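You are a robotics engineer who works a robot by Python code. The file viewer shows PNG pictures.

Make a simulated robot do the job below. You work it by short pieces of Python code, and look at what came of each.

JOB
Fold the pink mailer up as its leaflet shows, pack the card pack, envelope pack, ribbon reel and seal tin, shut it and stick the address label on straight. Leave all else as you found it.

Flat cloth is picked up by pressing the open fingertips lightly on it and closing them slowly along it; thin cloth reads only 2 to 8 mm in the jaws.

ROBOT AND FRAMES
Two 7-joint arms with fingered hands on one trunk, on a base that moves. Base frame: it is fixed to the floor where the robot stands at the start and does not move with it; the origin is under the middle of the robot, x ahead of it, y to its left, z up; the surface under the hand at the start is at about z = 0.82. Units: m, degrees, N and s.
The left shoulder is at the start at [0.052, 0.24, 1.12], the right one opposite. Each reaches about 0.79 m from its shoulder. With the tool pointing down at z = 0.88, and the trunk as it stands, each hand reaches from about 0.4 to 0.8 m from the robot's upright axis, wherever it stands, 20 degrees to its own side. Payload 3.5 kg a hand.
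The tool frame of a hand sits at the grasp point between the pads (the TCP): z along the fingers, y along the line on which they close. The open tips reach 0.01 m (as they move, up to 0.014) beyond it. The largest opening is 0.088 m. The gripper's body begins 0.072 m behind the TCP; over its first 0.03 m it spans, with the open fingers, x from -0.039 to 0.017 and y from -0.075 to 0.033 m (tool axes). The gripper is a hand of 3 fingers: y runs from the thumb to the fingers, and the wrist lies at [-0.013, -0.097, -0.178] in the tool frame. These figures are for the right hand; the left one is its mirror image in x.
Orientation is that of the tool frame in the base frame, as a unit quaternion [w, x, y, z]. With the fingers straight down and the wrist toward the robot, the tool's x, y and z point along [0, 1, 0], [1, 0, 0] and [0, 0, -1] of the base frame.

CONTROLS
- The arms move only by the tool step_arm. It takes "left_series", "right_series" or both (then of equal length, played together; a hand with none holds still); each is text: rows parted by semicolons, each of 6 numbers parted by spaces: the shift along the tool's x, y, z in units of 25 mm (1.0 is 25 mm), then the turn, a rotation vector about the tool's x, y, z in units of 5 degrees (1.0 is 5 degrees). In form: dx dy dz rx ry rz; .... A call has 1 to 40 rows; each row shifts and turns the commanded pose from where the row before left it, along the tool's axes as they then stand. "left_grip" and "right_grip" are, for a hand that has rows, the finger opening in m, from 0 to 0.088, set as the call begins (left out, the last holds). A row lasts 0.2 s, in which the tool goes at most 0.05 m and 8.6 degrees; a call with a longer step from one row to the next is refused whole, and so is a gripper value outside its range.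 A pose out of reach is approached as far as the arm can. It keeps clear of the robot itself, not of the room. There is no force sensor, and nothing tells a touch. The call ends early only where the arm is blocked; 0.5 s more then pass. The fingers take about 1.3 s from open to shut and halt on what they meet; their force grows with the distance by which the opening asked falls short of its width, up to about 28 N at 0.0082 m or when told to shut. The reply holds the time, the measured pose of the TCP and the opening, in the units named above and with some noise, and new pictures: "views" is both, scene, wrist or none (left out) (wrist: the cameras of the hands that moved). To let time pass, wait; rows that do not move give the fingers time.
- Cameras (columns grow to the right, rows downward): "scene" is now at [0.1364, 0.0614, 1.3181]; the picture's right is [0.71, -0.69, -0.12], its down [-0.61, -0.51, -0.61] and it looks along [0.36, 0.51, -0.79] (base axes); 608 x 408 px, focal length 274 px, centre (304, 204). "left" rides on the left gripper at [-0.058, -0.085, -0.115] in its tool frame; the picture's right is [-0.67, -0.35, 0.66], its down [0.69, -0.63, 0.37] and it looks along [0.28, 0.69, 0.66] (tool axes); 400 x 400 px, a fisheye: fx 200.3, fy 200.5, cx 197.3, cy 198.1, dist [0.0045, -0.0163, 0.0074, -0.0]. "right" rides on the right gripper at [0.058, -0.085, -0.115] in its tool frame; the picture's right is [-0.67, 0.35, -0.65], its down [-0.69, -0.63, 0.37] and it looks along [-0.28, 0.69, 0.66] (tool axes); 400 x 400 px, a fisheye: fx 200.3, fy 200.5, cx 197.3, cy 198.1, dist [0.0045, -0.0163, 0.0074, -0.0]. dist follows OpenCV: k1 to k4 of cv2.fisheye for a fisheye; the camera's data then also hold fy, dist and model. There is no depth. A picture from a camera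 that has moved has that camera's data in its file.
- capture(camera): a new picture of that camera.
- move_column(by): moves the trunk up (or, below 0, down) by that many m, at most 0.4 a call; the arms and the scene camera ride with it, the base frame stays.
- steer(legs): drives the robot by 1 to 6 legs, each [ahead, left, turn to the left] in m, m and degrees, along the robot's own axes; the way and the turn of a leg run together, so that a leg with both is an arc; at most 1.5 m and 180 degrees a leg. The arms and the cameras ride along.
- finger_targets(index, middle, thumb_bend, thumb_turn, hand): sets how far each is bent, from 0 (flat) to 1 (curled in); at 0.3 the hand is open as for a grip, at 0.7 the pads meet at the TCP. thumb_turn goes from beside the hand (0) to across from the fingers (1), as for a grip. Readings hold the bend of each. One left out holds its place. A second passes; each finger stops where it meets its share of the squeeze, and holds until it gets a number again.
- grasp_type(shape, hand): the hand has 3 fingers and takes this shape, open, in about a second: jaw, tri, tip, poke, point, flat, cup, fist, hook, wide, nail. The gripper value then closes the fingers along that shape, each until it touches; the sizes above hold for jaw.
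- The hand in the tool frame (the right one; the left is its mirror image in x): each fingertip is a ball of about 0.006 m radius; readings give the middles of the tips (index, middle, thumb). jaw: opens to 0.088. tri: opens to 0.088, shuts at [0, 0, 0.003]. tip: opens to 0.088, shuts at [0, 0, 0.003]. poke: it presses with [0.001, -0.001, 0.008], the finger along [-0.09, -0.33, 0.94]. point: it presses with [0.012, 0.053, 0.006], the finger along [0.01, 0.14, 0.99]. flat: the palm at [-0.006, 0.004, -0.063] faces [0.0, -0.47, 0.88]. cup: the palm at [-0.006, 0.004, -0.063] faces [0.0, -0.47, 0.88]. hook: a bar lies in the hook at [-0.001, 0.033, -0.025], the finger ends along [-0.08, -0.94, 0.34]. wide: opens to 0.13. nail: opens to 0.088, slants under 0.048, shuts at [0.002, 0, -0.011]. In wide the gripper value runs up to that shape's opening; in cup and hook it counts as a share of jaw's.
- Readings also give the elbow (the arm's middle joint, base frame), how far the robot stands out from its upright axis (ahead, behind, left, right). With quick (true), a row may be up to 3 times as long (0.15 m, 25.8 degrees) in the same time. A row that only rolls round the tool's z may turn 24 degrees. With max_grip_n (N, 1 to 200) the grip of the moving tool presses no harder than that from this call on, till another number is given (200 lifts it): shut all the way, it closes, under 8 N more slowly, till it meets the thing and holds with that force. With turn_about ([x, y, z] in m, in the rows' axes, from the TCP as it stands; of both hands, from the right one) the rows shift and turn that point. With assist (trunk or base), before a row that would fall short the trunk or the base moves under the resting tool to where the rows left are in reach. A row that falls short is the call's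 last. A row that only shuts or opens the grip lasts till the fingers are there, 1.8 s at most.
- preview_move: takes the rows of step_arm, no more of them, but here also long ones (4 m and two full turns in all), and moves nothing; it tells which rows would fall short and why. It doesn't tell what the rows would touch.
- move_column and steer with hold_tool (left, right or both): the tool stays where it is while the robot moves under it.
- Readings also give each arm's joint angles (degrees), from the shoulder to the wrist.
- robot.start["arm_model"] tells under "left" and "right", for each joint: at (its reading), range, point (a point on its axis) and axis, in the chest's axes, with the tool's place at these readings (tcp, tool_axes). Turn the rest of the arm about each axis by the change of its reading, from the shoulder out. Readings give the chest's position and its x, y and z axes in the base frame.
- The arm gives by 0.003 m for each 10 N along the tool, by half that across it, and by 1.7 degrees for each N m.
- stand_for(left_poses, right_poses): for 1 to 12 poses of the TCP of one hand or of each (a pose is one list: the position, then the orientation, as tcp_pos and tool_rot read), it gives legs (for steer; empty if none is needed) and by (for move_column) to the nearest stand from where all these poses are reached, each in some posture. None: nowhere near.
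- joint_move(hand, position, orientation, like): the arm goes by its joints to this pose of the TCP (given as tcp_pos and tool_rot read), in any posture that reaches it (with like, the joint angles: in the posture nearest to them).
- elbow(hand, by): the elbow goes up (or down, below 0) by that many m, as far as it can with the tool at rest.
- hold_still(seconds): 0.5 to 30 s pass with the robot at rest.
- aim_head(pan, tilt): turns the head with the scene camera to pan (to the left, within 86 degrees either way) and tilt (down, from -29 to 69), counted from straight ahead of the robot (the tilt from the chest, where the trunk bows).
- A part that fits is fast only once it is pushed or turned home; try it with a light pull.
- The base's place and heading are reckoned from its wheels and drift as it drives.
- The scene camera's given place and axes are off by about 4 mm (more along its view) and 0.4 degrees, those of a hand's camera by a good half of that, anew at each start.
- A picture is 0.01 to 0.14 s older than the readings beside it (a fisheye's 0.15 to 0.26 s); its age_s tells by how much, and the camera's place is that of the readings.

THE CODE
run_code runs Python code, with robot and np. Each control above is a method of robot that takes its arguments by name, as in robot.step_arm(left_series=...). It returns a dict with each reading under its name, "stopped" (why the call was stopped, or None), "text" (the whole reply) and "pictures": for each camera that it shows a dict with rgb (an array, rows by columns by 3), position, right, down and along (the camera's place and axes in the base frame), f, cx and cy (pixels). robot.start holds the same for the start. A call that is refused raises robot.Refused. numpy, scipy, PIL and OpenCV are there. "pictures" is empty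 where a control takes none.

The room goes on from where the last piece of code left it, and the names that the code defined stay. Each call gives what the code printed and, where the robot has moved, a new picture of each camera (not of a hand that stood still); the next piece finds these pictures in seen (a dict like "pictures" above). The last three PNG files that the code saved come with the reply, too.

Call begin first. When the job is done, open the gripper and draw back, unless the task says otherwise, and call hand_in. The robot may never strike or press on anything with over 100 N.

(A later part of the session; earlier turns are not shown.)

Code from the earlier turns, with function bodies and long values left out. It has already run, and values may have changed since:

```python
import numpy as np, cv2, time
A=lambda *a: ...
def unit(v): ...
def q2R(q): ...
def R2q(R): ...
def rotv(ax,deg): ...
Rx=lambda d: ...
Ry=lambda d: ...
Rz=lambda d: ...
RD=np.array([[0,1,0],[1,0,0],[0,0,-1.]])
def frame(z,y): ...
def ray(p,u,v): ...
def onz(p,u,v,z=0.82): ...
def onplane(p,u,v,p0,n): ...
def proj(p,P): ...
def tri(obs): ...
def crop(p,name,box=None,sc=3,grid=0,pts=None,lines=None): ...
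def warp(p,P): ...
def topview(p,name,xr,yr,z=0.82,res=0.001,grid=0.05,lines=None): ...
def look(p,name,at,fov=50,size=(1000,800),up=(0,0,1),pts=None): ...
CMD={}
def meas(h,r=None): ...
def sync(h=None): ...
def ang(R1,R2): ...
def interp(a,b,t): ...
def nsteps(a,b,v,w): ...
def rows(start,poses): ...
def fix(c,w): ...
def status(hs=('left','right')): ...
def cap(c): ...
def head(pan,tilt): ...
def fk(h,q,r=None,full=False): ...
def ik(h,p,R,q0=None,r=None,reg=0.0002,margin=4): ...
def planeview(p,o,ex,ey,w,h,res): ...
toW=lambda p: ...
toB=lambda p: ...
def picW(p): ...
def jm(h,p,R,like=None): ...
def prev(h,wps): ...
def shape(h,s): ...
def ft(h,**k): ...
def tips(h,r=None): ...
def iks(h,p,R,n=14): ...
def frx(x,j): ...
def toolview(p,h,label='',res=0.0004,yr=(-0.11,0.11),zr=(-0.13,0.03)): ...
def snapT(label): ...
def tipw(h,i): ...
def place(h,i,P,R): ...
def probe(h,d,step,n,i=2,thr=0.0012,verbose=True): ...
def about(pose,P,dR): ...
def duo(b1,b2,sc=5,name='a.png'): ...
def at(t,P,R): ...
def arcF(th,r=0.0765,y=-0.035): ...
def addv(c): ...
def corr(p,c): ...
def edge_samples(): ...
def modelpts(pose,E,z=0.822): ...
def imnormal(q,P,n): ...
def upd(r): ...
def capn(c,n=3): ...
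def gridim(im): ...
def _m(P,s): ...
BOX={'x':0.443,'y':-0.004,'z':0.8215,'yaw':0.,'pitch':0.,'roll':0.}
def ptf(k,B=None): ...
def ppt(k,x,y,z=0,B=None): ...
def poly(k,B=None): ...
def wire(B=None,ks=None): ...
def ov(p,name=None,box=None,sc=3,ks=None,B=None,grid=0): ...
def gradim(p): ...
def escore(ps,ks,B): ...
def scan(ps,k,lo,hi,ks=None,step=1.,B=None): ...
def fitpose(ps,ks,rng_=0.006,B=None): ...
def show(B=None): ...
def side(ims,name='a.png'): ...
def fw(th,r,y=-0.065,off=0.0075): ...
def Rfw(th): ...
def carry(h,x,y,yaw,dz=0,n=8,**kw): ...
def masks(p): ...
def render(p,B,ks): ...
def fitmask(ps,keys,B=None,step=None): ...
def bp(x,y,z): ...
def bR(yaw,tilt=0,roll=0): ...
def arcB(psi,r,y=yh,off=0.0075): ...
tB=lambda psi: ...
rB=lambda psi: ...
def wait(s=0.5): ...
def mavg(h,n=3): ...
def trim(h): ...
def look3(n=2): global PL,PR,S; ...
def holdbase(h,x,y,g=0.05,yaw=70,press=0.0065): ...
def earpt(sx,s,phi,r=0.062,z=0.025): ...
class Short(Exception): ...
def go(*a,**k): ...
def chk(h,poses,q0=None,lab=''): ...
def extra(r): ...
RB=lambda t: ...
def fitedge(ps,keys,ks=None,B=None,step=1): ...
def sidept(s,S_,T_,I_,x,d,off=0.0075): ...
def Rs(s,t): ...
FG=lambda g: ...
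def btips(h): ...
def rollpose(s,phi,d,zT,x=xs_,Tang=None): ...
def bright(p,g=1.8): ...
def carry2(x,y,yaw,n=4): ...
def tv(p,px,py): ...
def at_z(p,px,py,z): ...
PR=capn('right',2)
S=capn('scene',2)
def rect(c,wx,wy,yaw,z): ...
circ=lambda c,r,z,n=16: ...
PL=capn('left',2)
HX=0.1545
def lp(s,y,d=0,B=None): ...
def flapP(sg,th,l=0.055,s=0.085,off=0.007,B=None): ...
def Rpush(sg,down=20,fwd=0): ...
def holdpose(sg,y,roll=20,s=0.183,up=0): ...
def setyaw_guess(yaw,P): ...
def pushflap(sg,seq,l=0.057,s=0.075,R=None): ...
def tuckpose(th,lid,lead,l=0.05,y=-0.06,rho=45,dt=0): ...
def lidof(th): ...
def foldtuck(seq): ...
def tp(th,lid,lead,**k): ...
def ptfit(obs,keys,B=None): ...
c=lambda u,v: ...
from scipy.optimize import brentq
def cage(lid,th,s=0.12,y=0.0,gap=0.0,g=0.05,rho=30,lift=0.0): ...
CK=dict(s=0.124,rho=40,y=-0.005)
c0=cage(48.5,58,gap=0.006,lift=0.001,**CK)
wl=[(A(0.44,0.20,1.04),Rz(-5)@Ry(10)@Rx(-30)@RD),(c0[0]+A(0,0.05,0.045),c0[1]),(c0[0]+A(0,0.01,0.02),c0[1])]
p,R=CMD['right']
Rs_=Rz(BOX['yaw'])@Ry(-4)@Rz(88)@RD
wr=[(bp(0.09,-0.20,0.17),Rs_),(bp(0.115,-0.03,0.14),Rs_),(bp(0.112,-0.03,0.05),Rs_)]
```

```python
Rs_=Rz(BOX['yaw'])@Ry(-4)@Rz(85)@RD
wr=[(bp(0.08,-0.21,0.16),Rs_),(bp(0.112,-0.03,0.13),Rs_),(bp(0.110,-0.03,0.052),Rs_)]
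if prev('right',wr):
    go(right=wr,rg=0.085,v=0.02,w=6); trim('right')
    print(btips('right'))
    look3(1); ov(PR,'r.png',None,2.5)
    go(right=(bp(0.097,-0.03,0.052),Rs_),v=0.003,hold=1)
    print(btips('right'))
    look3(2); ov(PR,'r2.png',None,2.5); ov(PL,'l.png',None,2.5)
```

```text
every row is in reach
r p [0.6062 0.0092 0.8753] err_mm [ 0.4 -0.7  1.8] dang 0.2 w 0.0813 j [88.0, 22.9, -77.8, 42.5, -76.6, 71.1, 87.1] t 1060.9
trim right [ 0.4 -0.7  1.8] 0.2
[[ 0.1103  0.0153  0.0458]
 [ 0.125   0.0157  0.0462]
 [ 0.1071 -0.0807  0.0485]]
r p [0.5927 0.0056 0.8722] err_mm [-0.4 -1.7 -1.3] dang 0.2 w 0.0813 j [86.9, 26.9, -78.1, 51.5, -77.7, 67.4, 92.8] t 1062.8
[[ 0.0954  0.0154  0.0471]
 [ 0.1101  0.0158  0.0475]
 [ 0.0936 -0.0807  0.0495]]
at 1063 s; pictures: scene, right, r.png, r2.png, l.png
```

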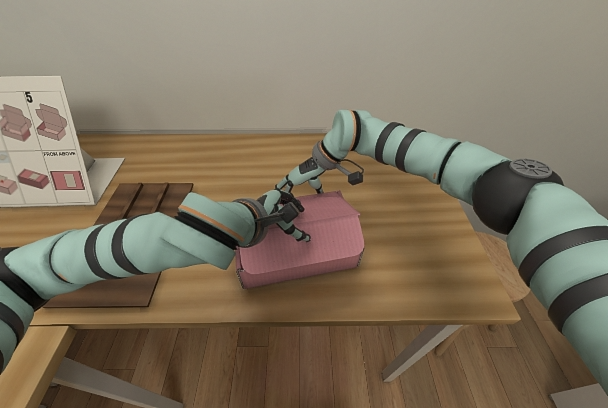

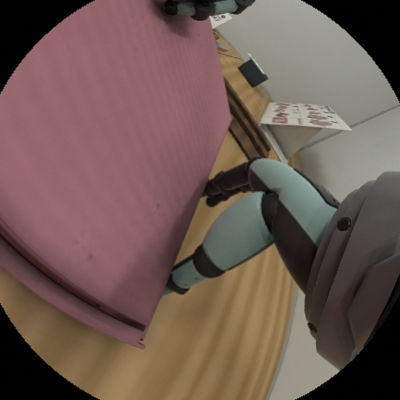

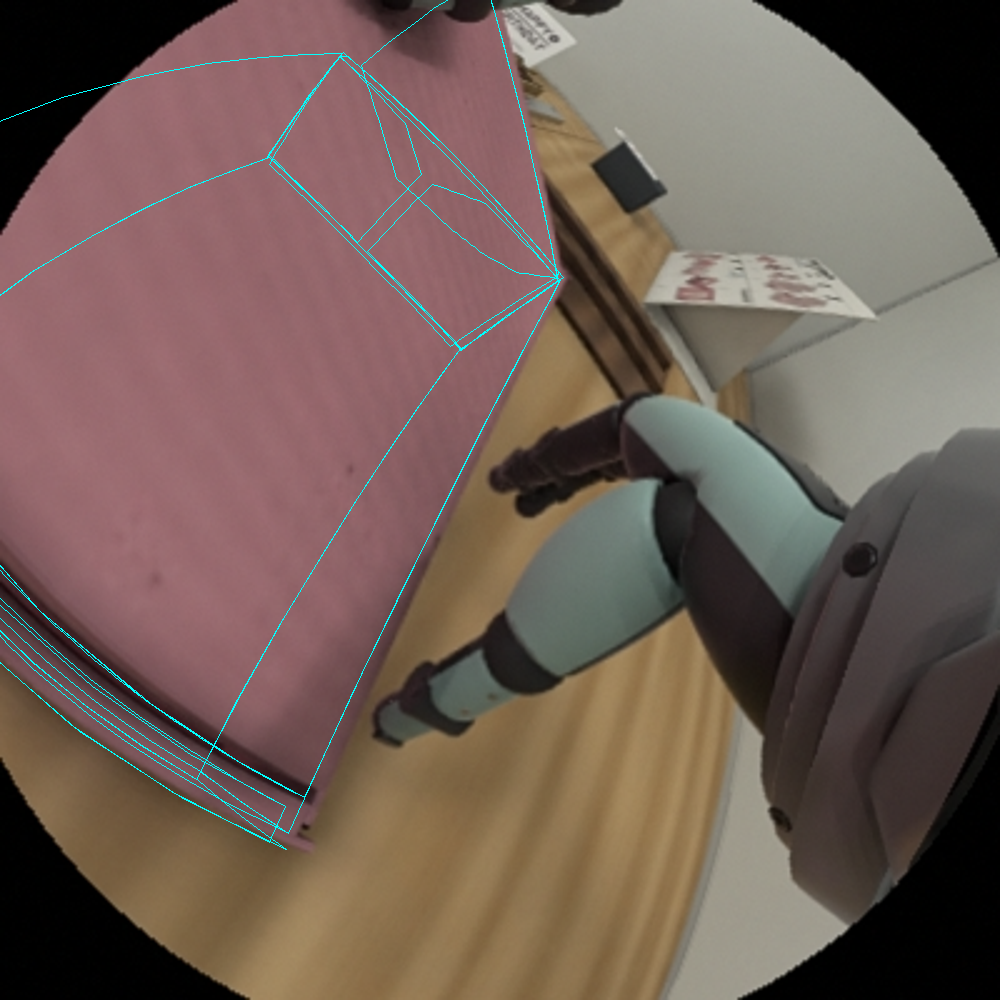

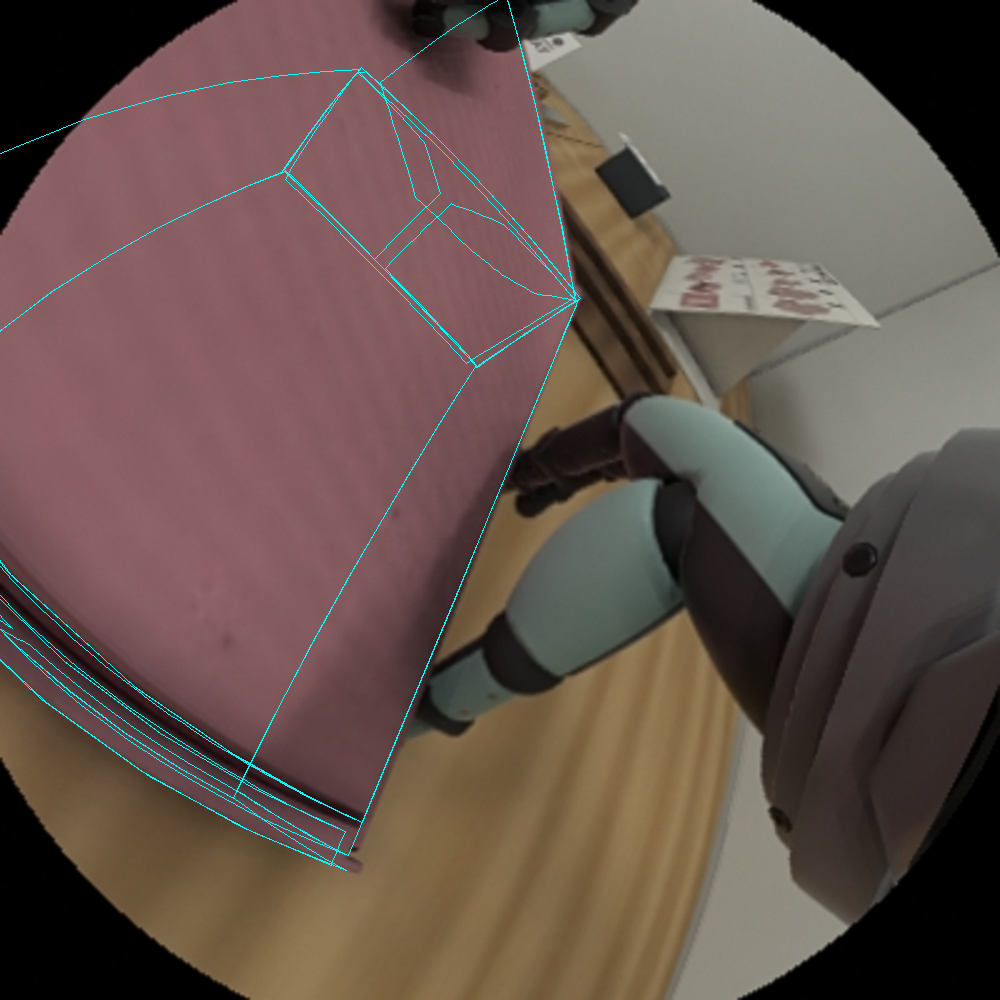

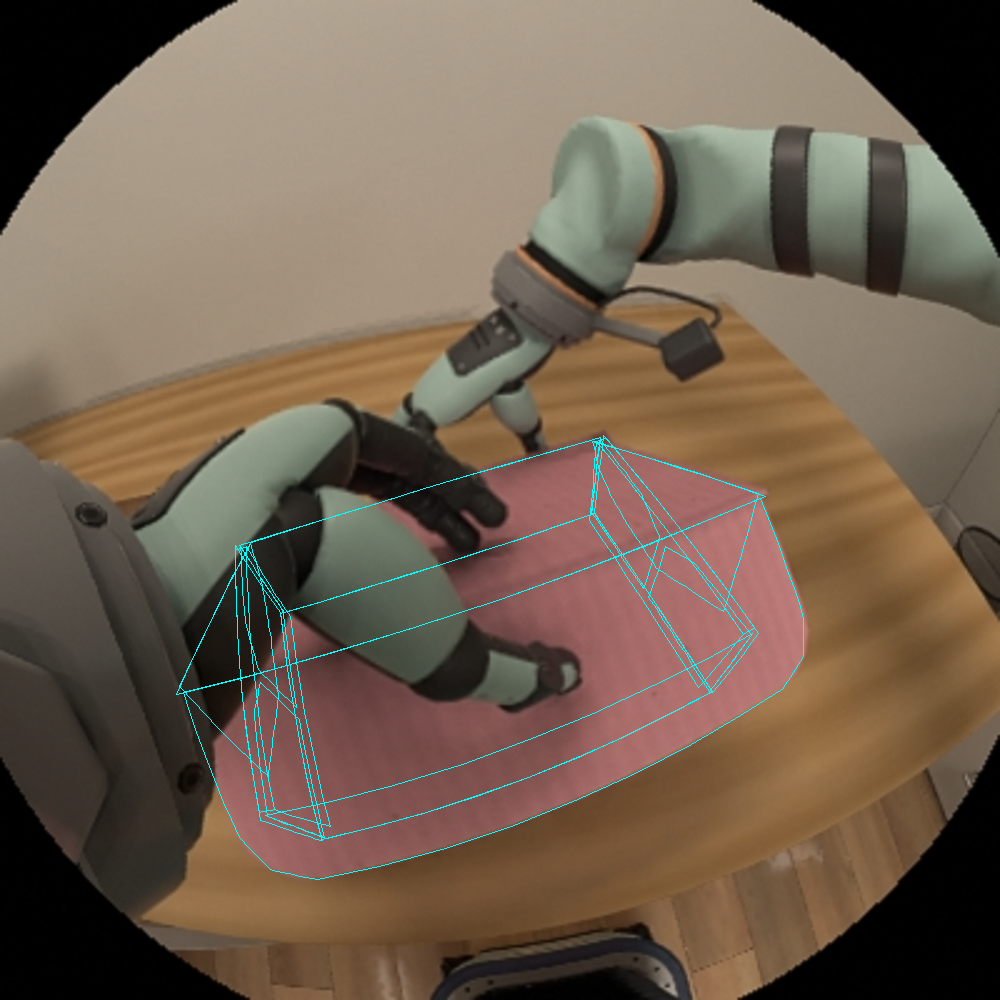

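```python
go(right=(bp(0.094,-0.03,0.052),Rs_),v=0.002,hold=1)
Wc=[cage(60,t,gap=0,lift=0.004,**CK) for t in (60,68,76,85)]
if prev('left',Wc): go(left=Wc,v=0.004,w=3,hold=1)
print(cage.l,cage.pit,btips('left'))
BOX.update(lid=60.5,tuck=85); look3(2)
print(fitedge([S,PL,PR],['x','y','yaw','lid','tuck'],ks=['lid','tuck','F']))
ov(PL,'l.png',None,2.5); ov(S,'s.png',(200,130,420,320),5)
```

```text
r p [0.5902 0.0055 0.8723] err_mm [ 0.  -1.2 -1.2] dang 0.2 w 0.0808 j [86.7, 27.3, -78.2, 52.5, -77.7, 67.1, 93.4] t 1063.9
every row is in reach
l p [0.4411 0.0047 0.961 ] err_mm [-0.3  1.1  1.1] dang 0.3 w 0.0512 j [53.3, 40.2, -60.8, 136.1, 27.4, -98.2, 140.2] t 1066.1
0.0369567960708623 19.465623984929714 [[-0.0248 -0.0071  0.15  ]
 [-0.0205  0.0042  0.1423]
 [-0.0825 -0.0038  0.1259]]
{'x': 0.4939, 'y': 0.0194, 'yaw': 10.8, 'lid': 63.5, 'tuck': 81.3}
at 1069 s; pictures: scene, right, left, l.png, s.png
```

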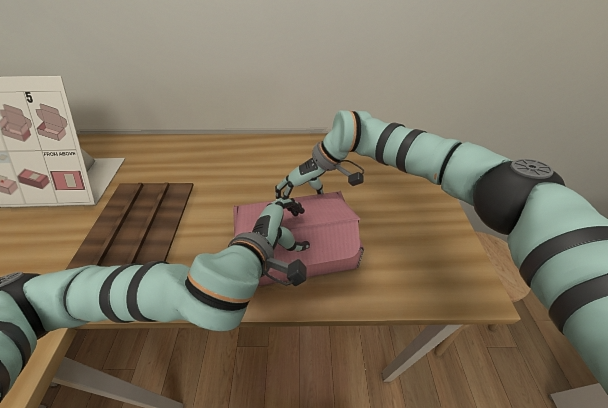

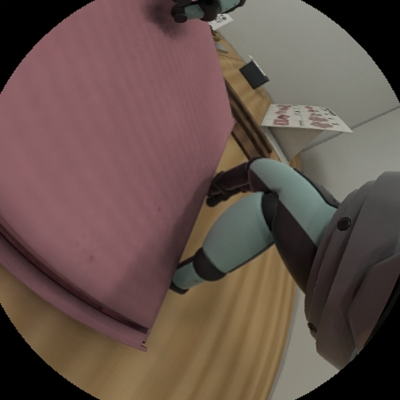

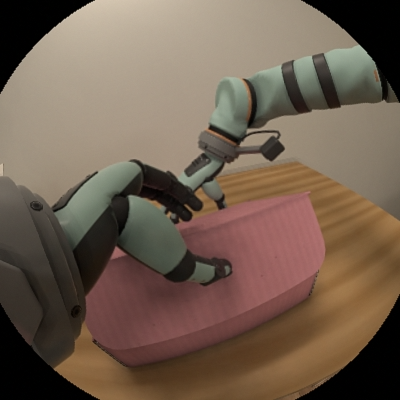

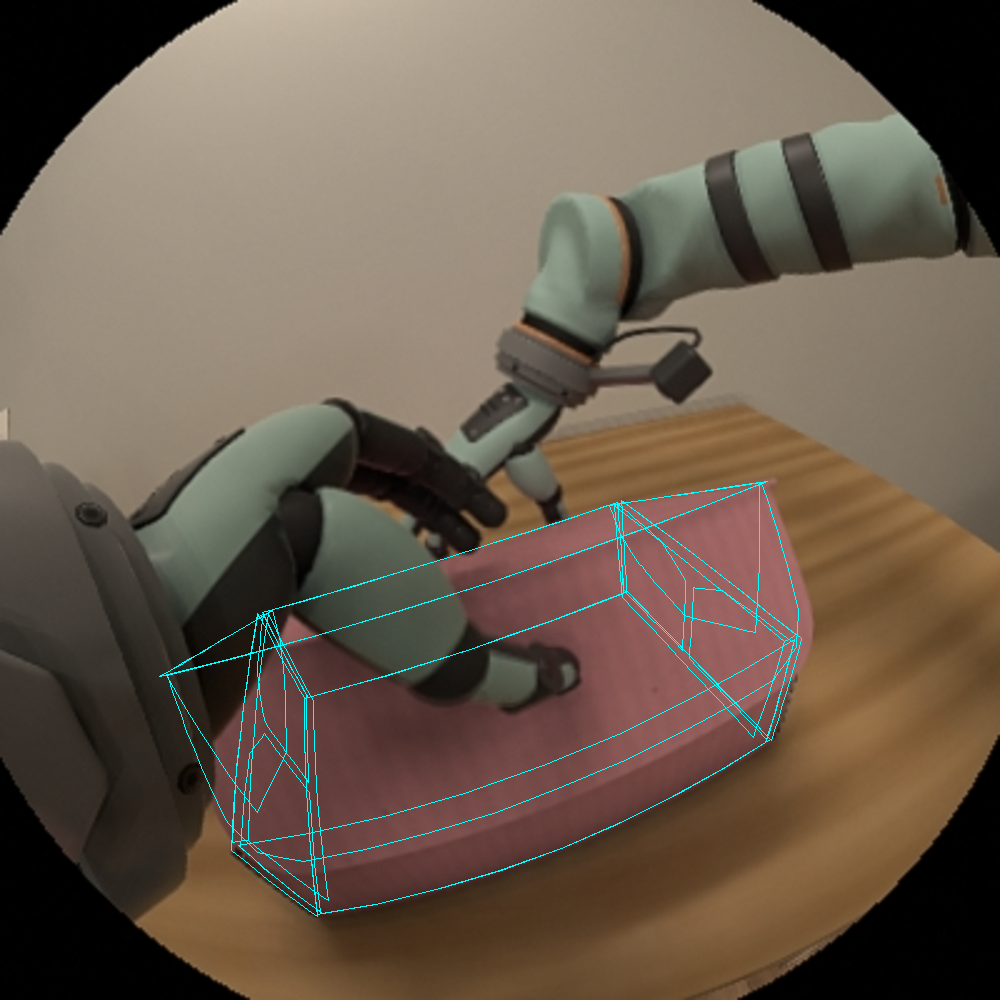

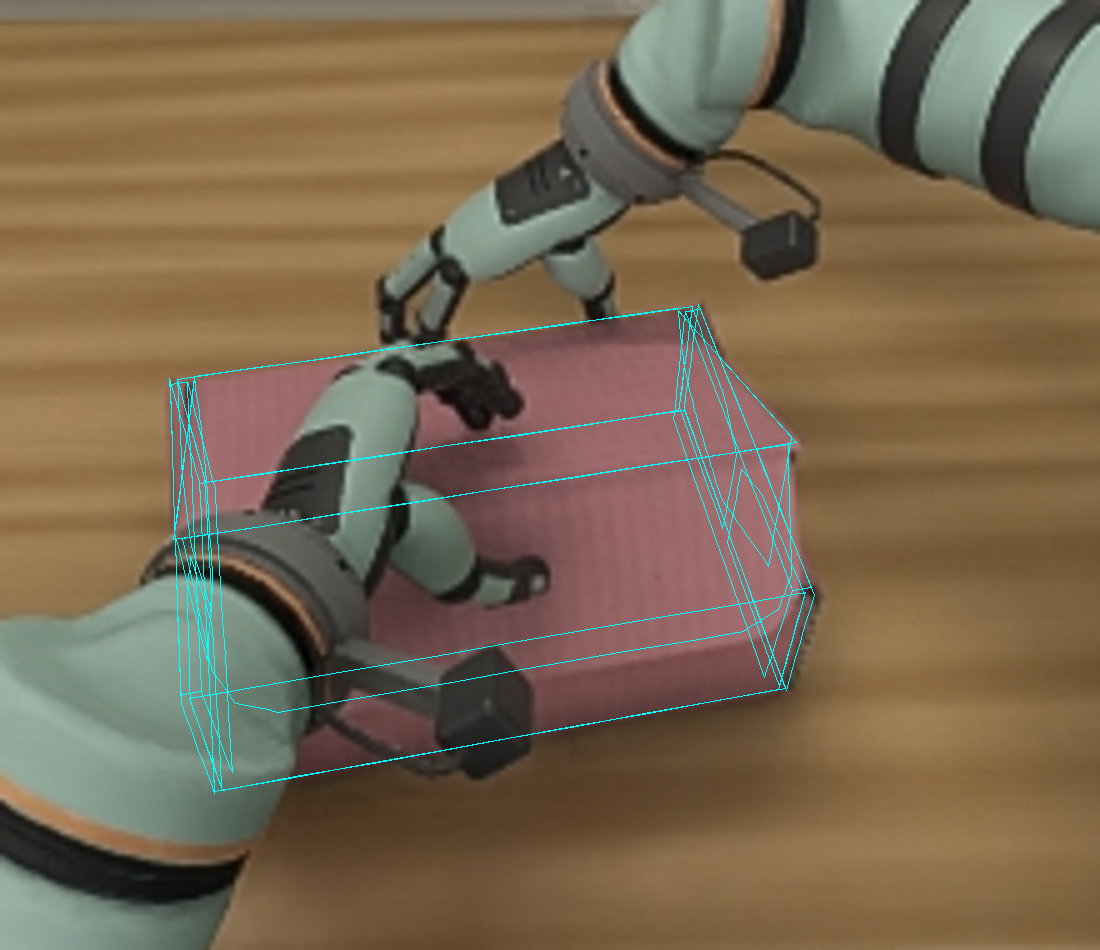

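```python
BOX.update(x=0.4933,y=0.018,yaw=11.2)
def cage2(lid,th,l=0.042,y=-0.005,gap=0.0,g=0.05,rho=40,lift=0.004):
    B=dict(BOX); B.update(lid=lid,tuck=th)
    T=ppt('tuck',HX+0.154+l,y,-0.007-gap,B)
    Ff=lambda s: ppt('lid',HX+s,y,-0.007-lift,B)
    s=brentq(lambda s: np.linalg.norm(Ff(s)-T)-(g+0.012),0.05,0.165)
    F=Ff(s); u=Rz(-BOX['yaw'])@(F-T); pit=np.degrees(np.arctan2(u[2],u[0]))
    R=Rz(BOX['yaw'])@Ry(-pit)@Rx(-rho)@RD
    cage2.s=s; cage2.pit=pit
    return at(A(0,0,0.003),(F+T)/2,R)
go(left=[cage(60,t,gap=0,lift=0.004,**CK) for t in (76,68,60)]+[cage(60,57,gap=0.005,lift=0.004,**CK)],v=0.004,w=3)
go(left=[cage2(59,57,l=0.034,gap=0.005),cage2(58,57,gap=0.004)],v=0.004,w=3,hold=1); print(cage2.s,cage2.pit)
BOX.update(lid=59,tuck=58); look3(2)
print(fitedge([S,PL,PR],['x','y','yaw','lid','tuck'],ks=['lid','tuck','F']))
ov(PL,'l.png',None,2.5); ov(S,'s.png',(200,130,420,320),5)
```

```text
l p [0.4421 0.0047 0.9732] err_mm [ 0.3 -0.   1. ] dang 0.4 w 0.0488 j [58.7, 42.1, -50.2, 132.3, 60.6, -98.6, 143.1] t 1074.1
l p [0.4309 0.0021 0.9791] err_mm [-0.8 -0.6  1.8] dang 0.4 w 0.0486 j [56.9, 40.3, -54.3, 137.3, 47.6, -103.8, 144.1] t 1075.5
0.1389271843243268 8.339222662187439
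{'x': 0.4937, 'y': 0.0174, 'yaw': 10.7, 'lid': 58.6, 'tuck': 60.4}
at 1076 s; pictures: scene, right, left, l.png, s.png
```

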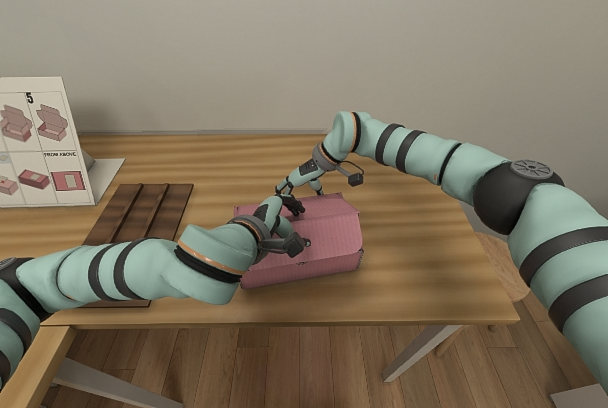

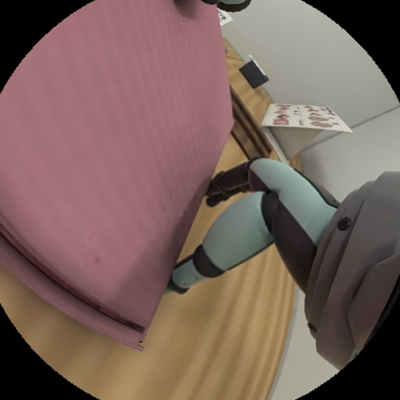

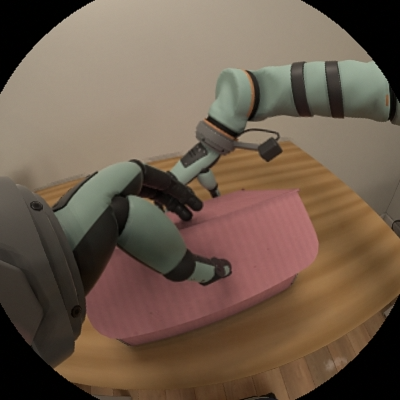

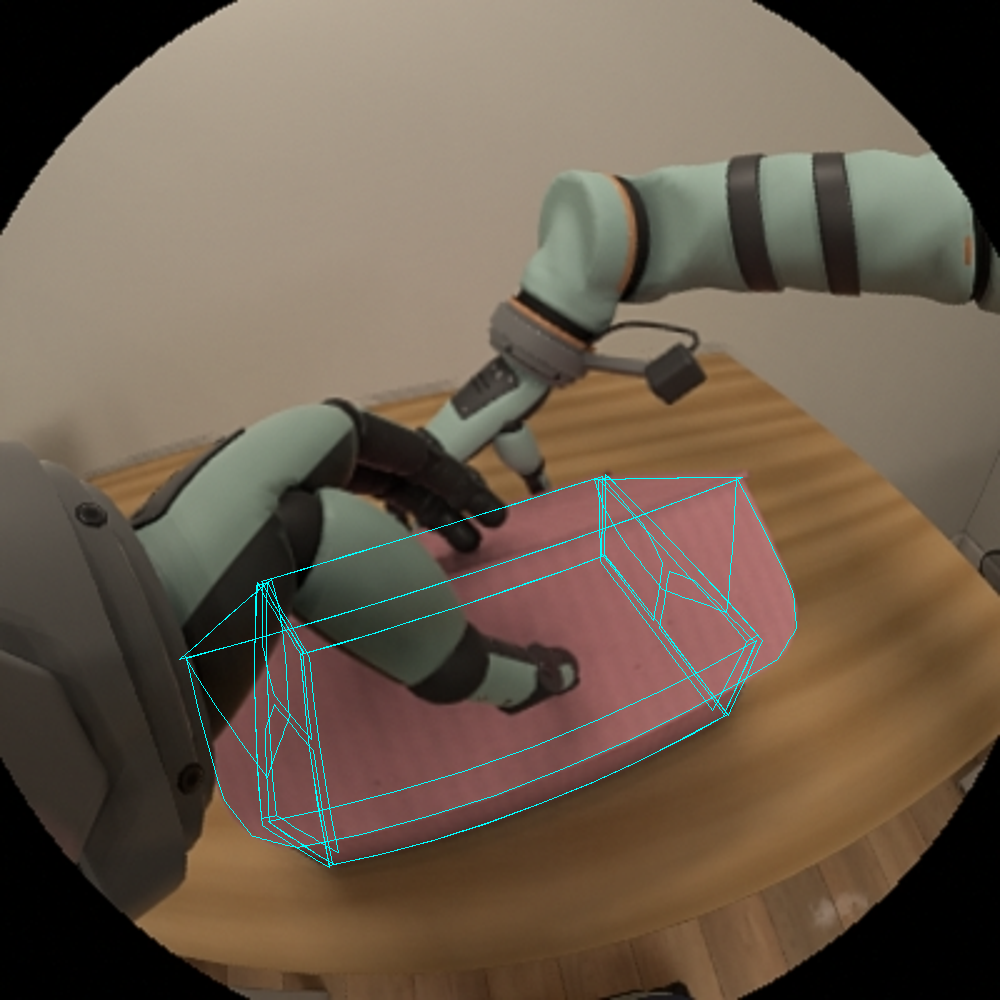

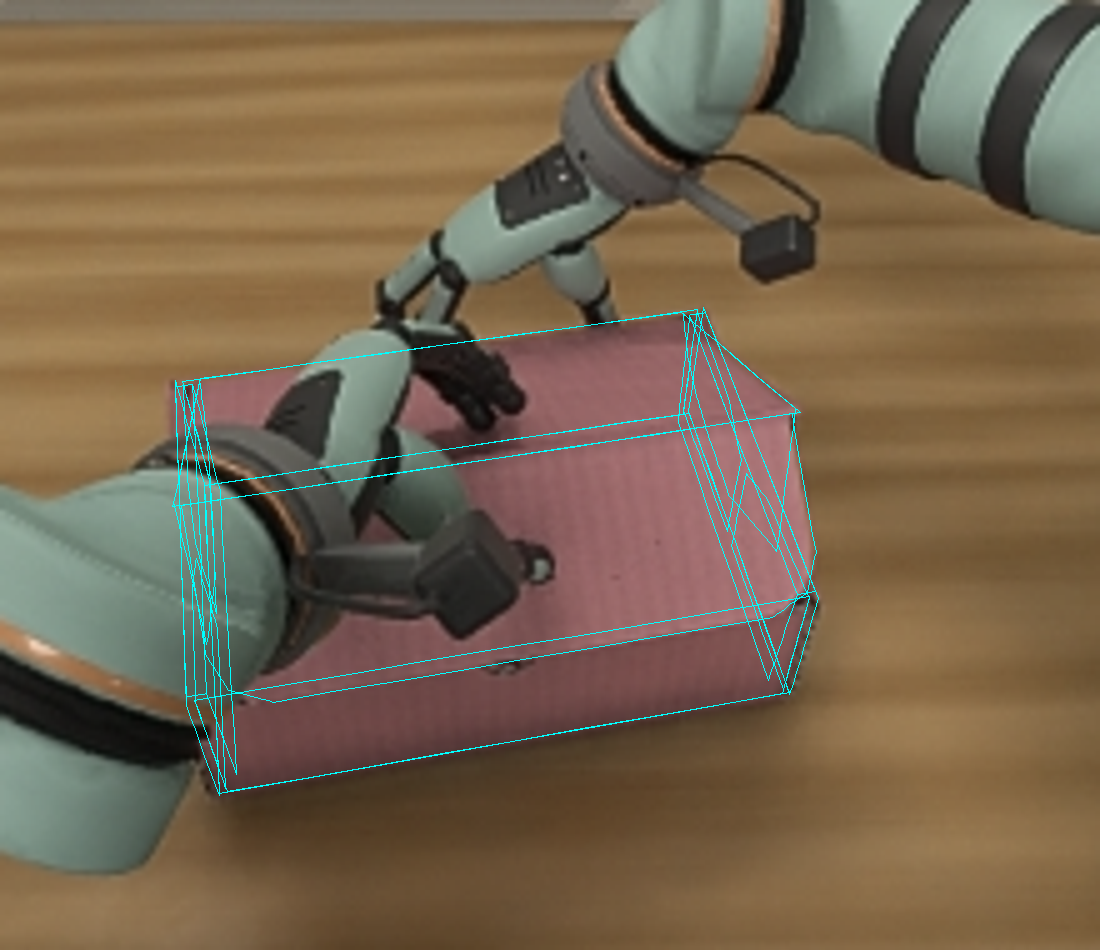

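```python
Wc=[cage2(58,t) for t in (60,68,76,84,92,100)]
print(cage2.s,cage2.pit)
if prev('left',Wc+[cage2(58,106),cage2(68,105)]):
    go(left=Wc,v=0.004,w=3,hold=1)
    print(btips('left'))
    BOX.update(lid=58.5,tuck=98); look3(2)
    print(fitedge([S,PL],['lid','tuck'],ks=['lid','tuck']))
    ov(PL,'l.png',(60,140,360,400),3.5); crop(PL,'l2.png',(60,140,360,400),3.5); crop(S,'s.png',(200,130,420,320),5)
```

```text
0.12240018285502201 27.664970741586195
every row is in reach
l p [0.4466 0.0047 0.9591] err_mm [-1.6 -1.   0.7] dang 0.4 w 0.0495 j [53.7, 41.9, -65.8, 135.3, 15.6, -94.0, 139.4] t 1078.6
[[-0.0228 -0.009   0.1517]
 [-0.0174  0.0023  0.1448]
 [-0.0766 -0.0068  0.1214]]
{'lid': 59.4, 'tuck': 93.5}
at 1079 s; pictures: scene, left, l.png, l2.png, s.png
```

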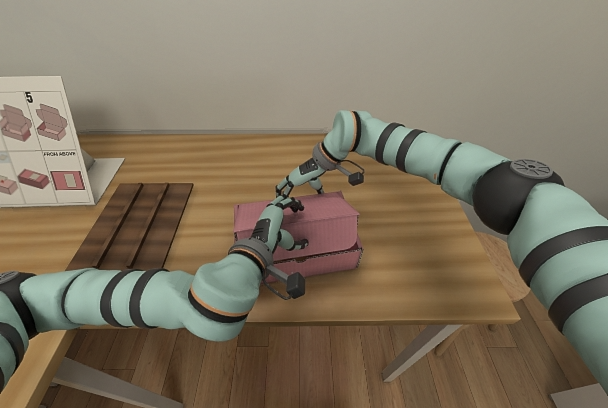

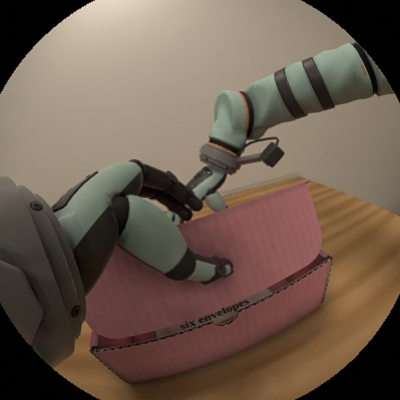

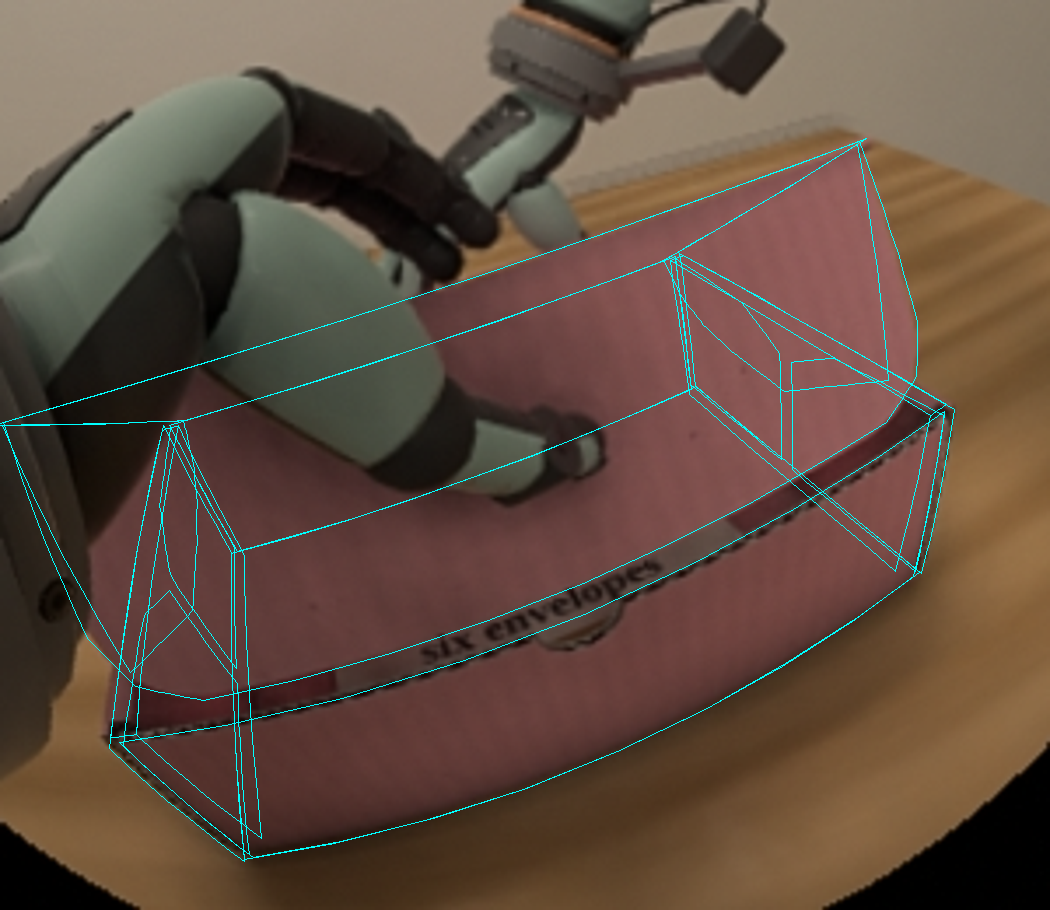

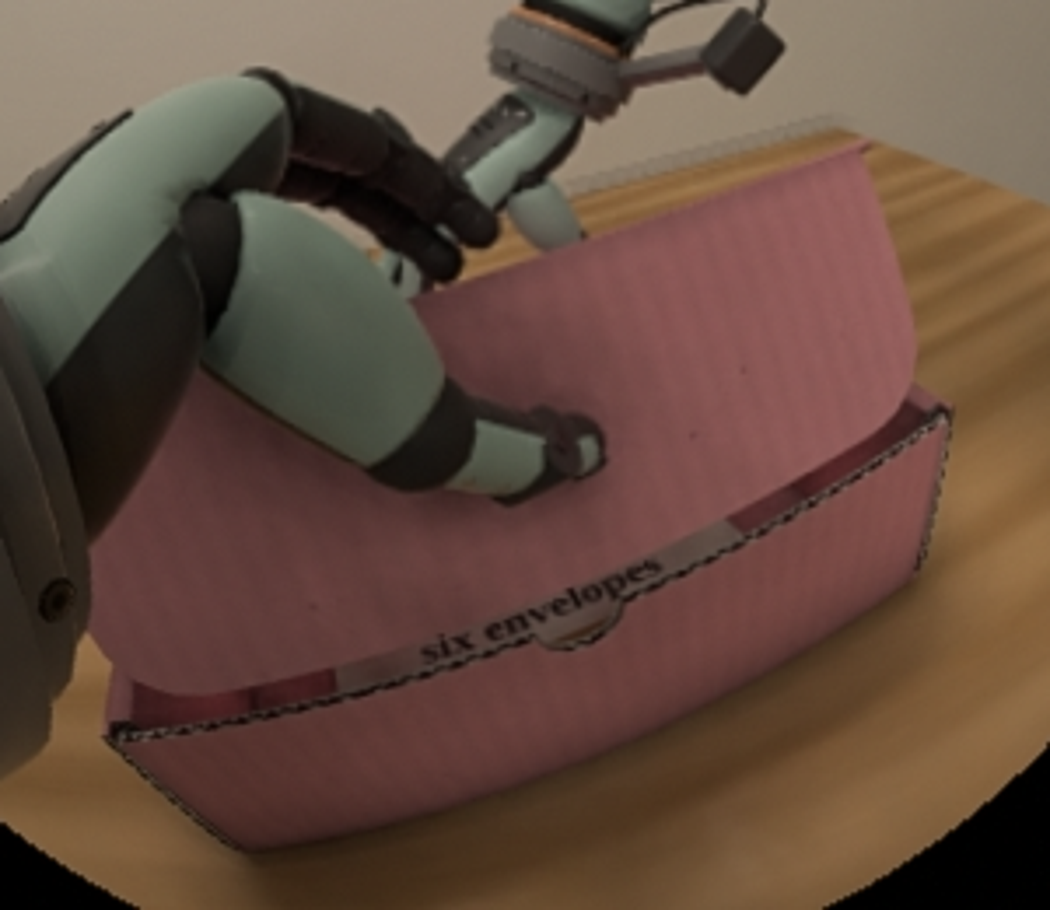

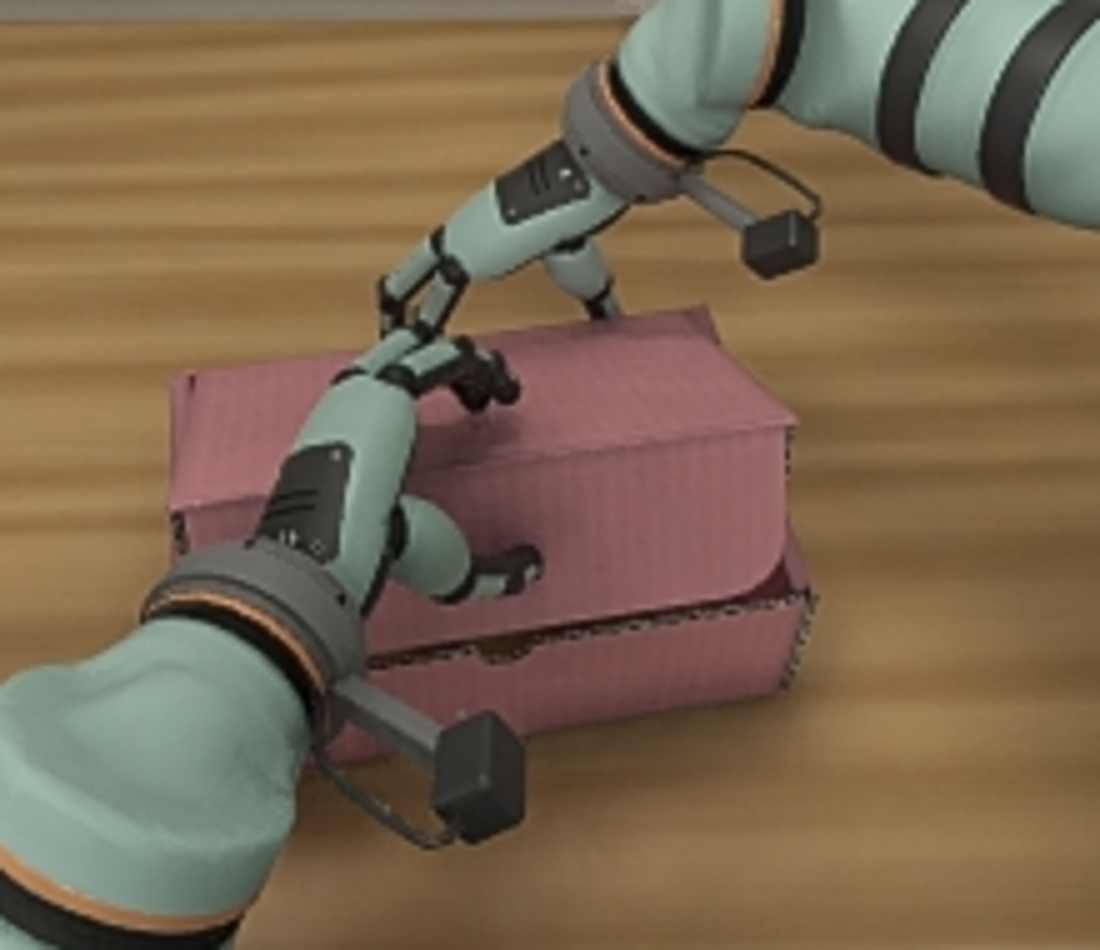

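```python
go(left=[cage2(58,106),cage2(59,112),cage2(61.5,112)],v=0.003,w=3,hold=1)
print(btips('left'))
BOX.update(lid=62.5,tuck=105); look3(2)
print(fitedge([S,PL],['lid','tuck'],ks=['lid','tuck']))
Tt=Rz(-BOX['yaw'])@(ppt('tuck',HX+0.154+0.069,0,0,BOX)-bp(0,0,0)); print('tip',Tt)
ov(PL,'l.png',(60,140,360,400),3.5); crop(PL,'l2.png',(60,140,360,400),3.5); crop(S,'s.png',(200,130,420,320),5)
```

```text
l p [0.4527 0.0063 0.9474] err_mm [-0.6 -0.4  1. ] dang 0.4 w 0.0497 j [52.6, 42.0, -67.5, 133.2, 10.3, -90.8, 139.3] t 1081.0
[[-0.0169 -0.0085  0.1408]
 [-0.0114  0.0028  0.134 ]
 [-0.0693 -0.0043  0.1095]]
{'lid': 63.1, 'tuck': 108.0}
tip [-0.0686 -0.      0.0768]
at 1084 s; pictures: scene, right, left, l.png, l2.png, s.png
```

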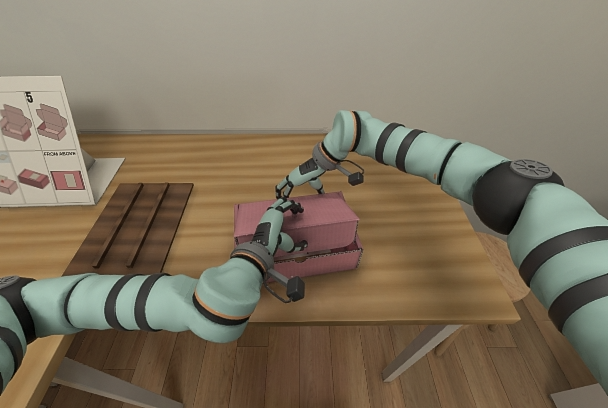

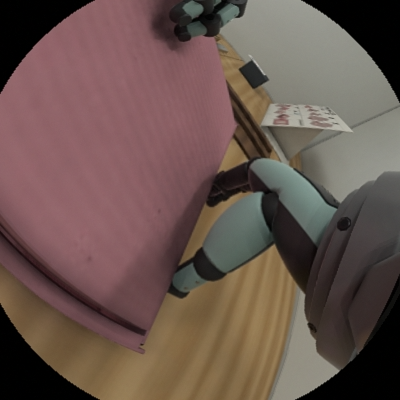

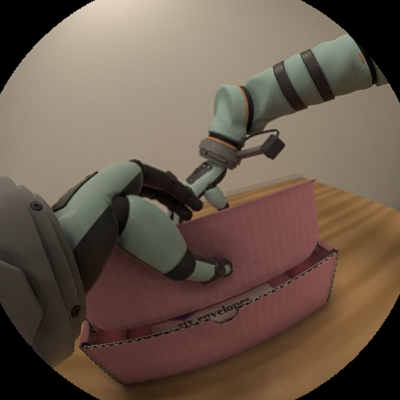

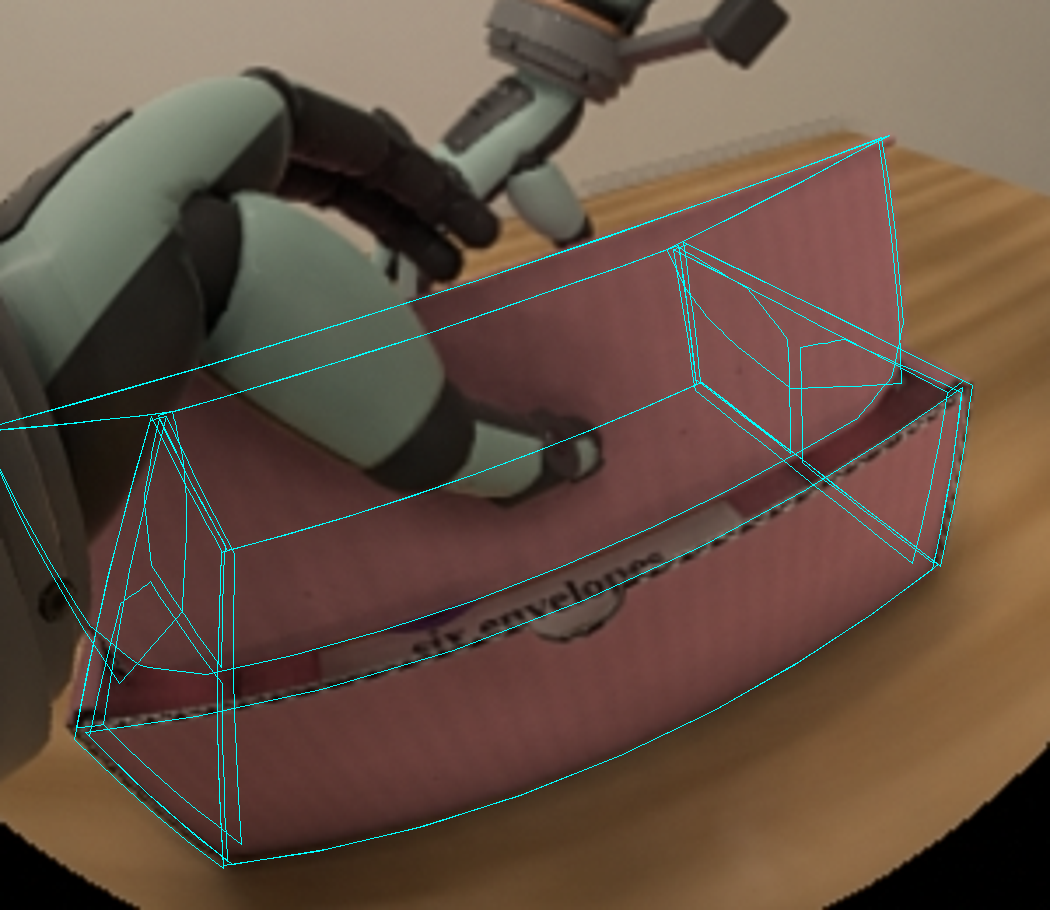

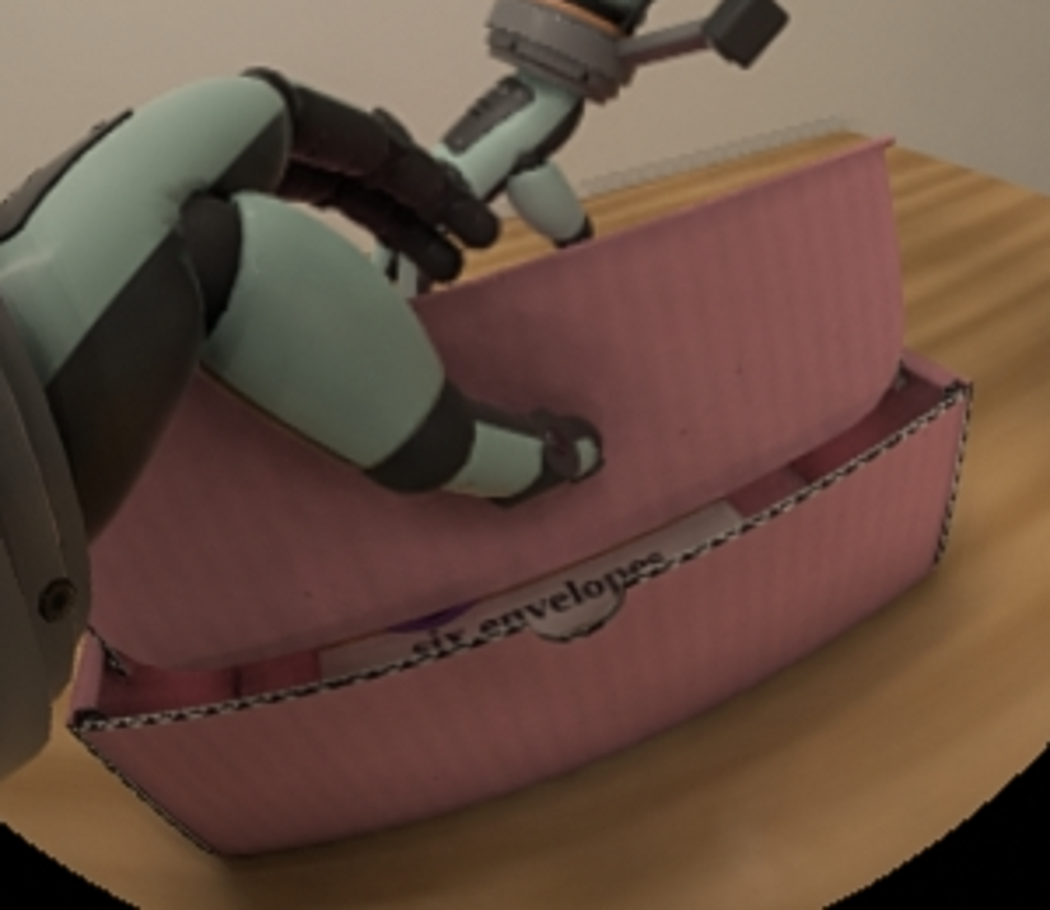

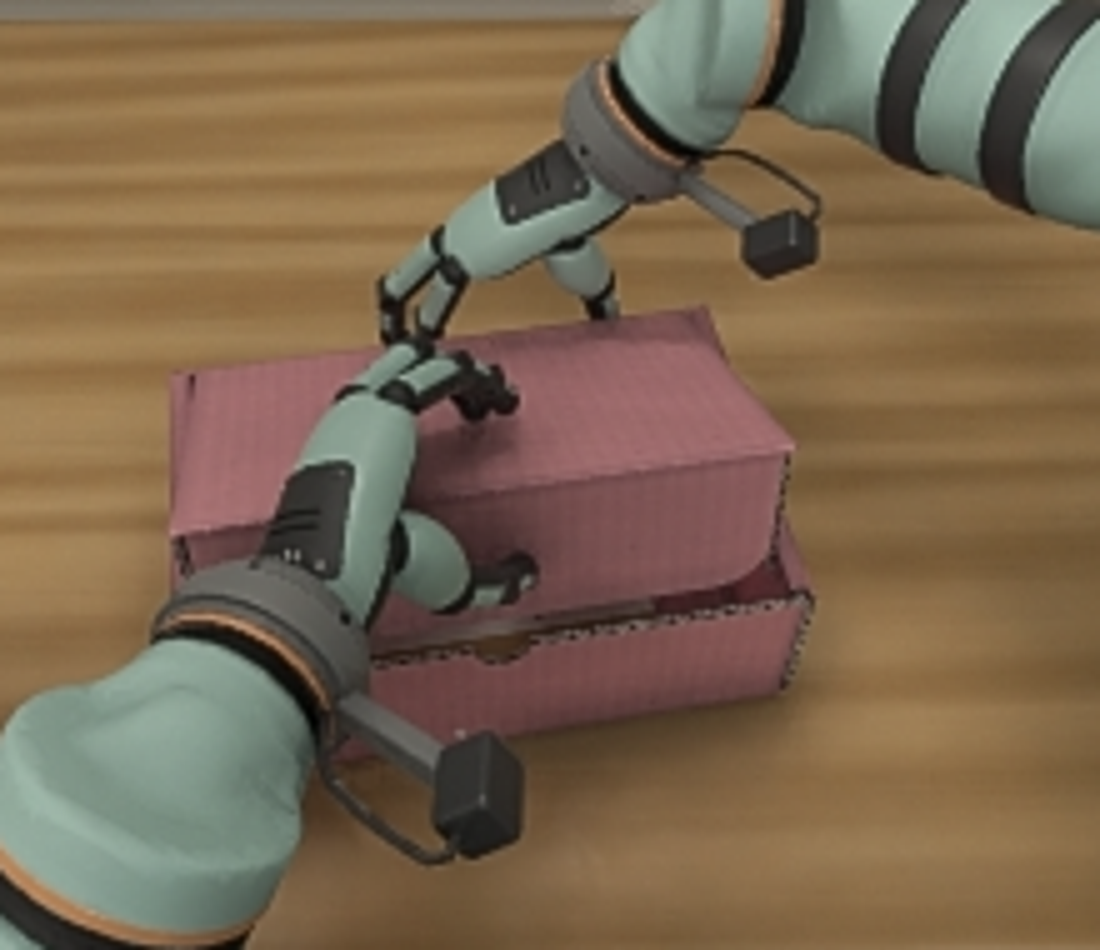

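```python
go(left=[cage2(65,110),cage2(69,109)],v=0.003,w=3,hold=1)
print(btips('left'))
BOX.update(lid=70,tuck=104); look3(1)
print(fitedge([S,PL],['lid','tuck'],ks=['lid','tuck']))
crop(PL,'l.png',(60,140,360,400),3)
go(left=[cage2(69.5,100),cage2(70,93),cage2(70,93,gap=0.005)],v=0.003,w=3,hold=1)
print(btips('left'))
BOX.update(lid=70,tuck=100); look3(2)
crop(PL,'l2.png',(60,140,360,400),3.5); crop(S,'s.png',(200,130,420,320),5)
```

```text
l p [0.4443 0.0053 0.9332] err_mm [-1.2  0.1  2.4] dang 0.3 w 0.0502 j [50.8, 41.2, -74.7, 130.8, -5.5, -90.5, 142.0] t 1087.8
[[-0.0279 -0.0079  0.1303]
 [-0.0214  0.0034  0.1244]
 [-0.0747 -0.0048  0.09  ]]
{'lid': 70.3, 'tuck': 103.6}
l p [0.4294 0.001  0.935 ] err_mm [ 0.6 -1.   0.8] dang 0.4 w 0.0489 j [49.0, 39.6, -75.6, 132.4, -8.3, -93.2, 140.8] t 1092.0
[[-0.0439 -0.0093  0.1328]
 [-0.0373  0.002   0.1272]
 [-0.0896 -0.0058  0.0922]]
at 1093 s; pictures: scene, right, left, l.png, l2.png, s.png
```

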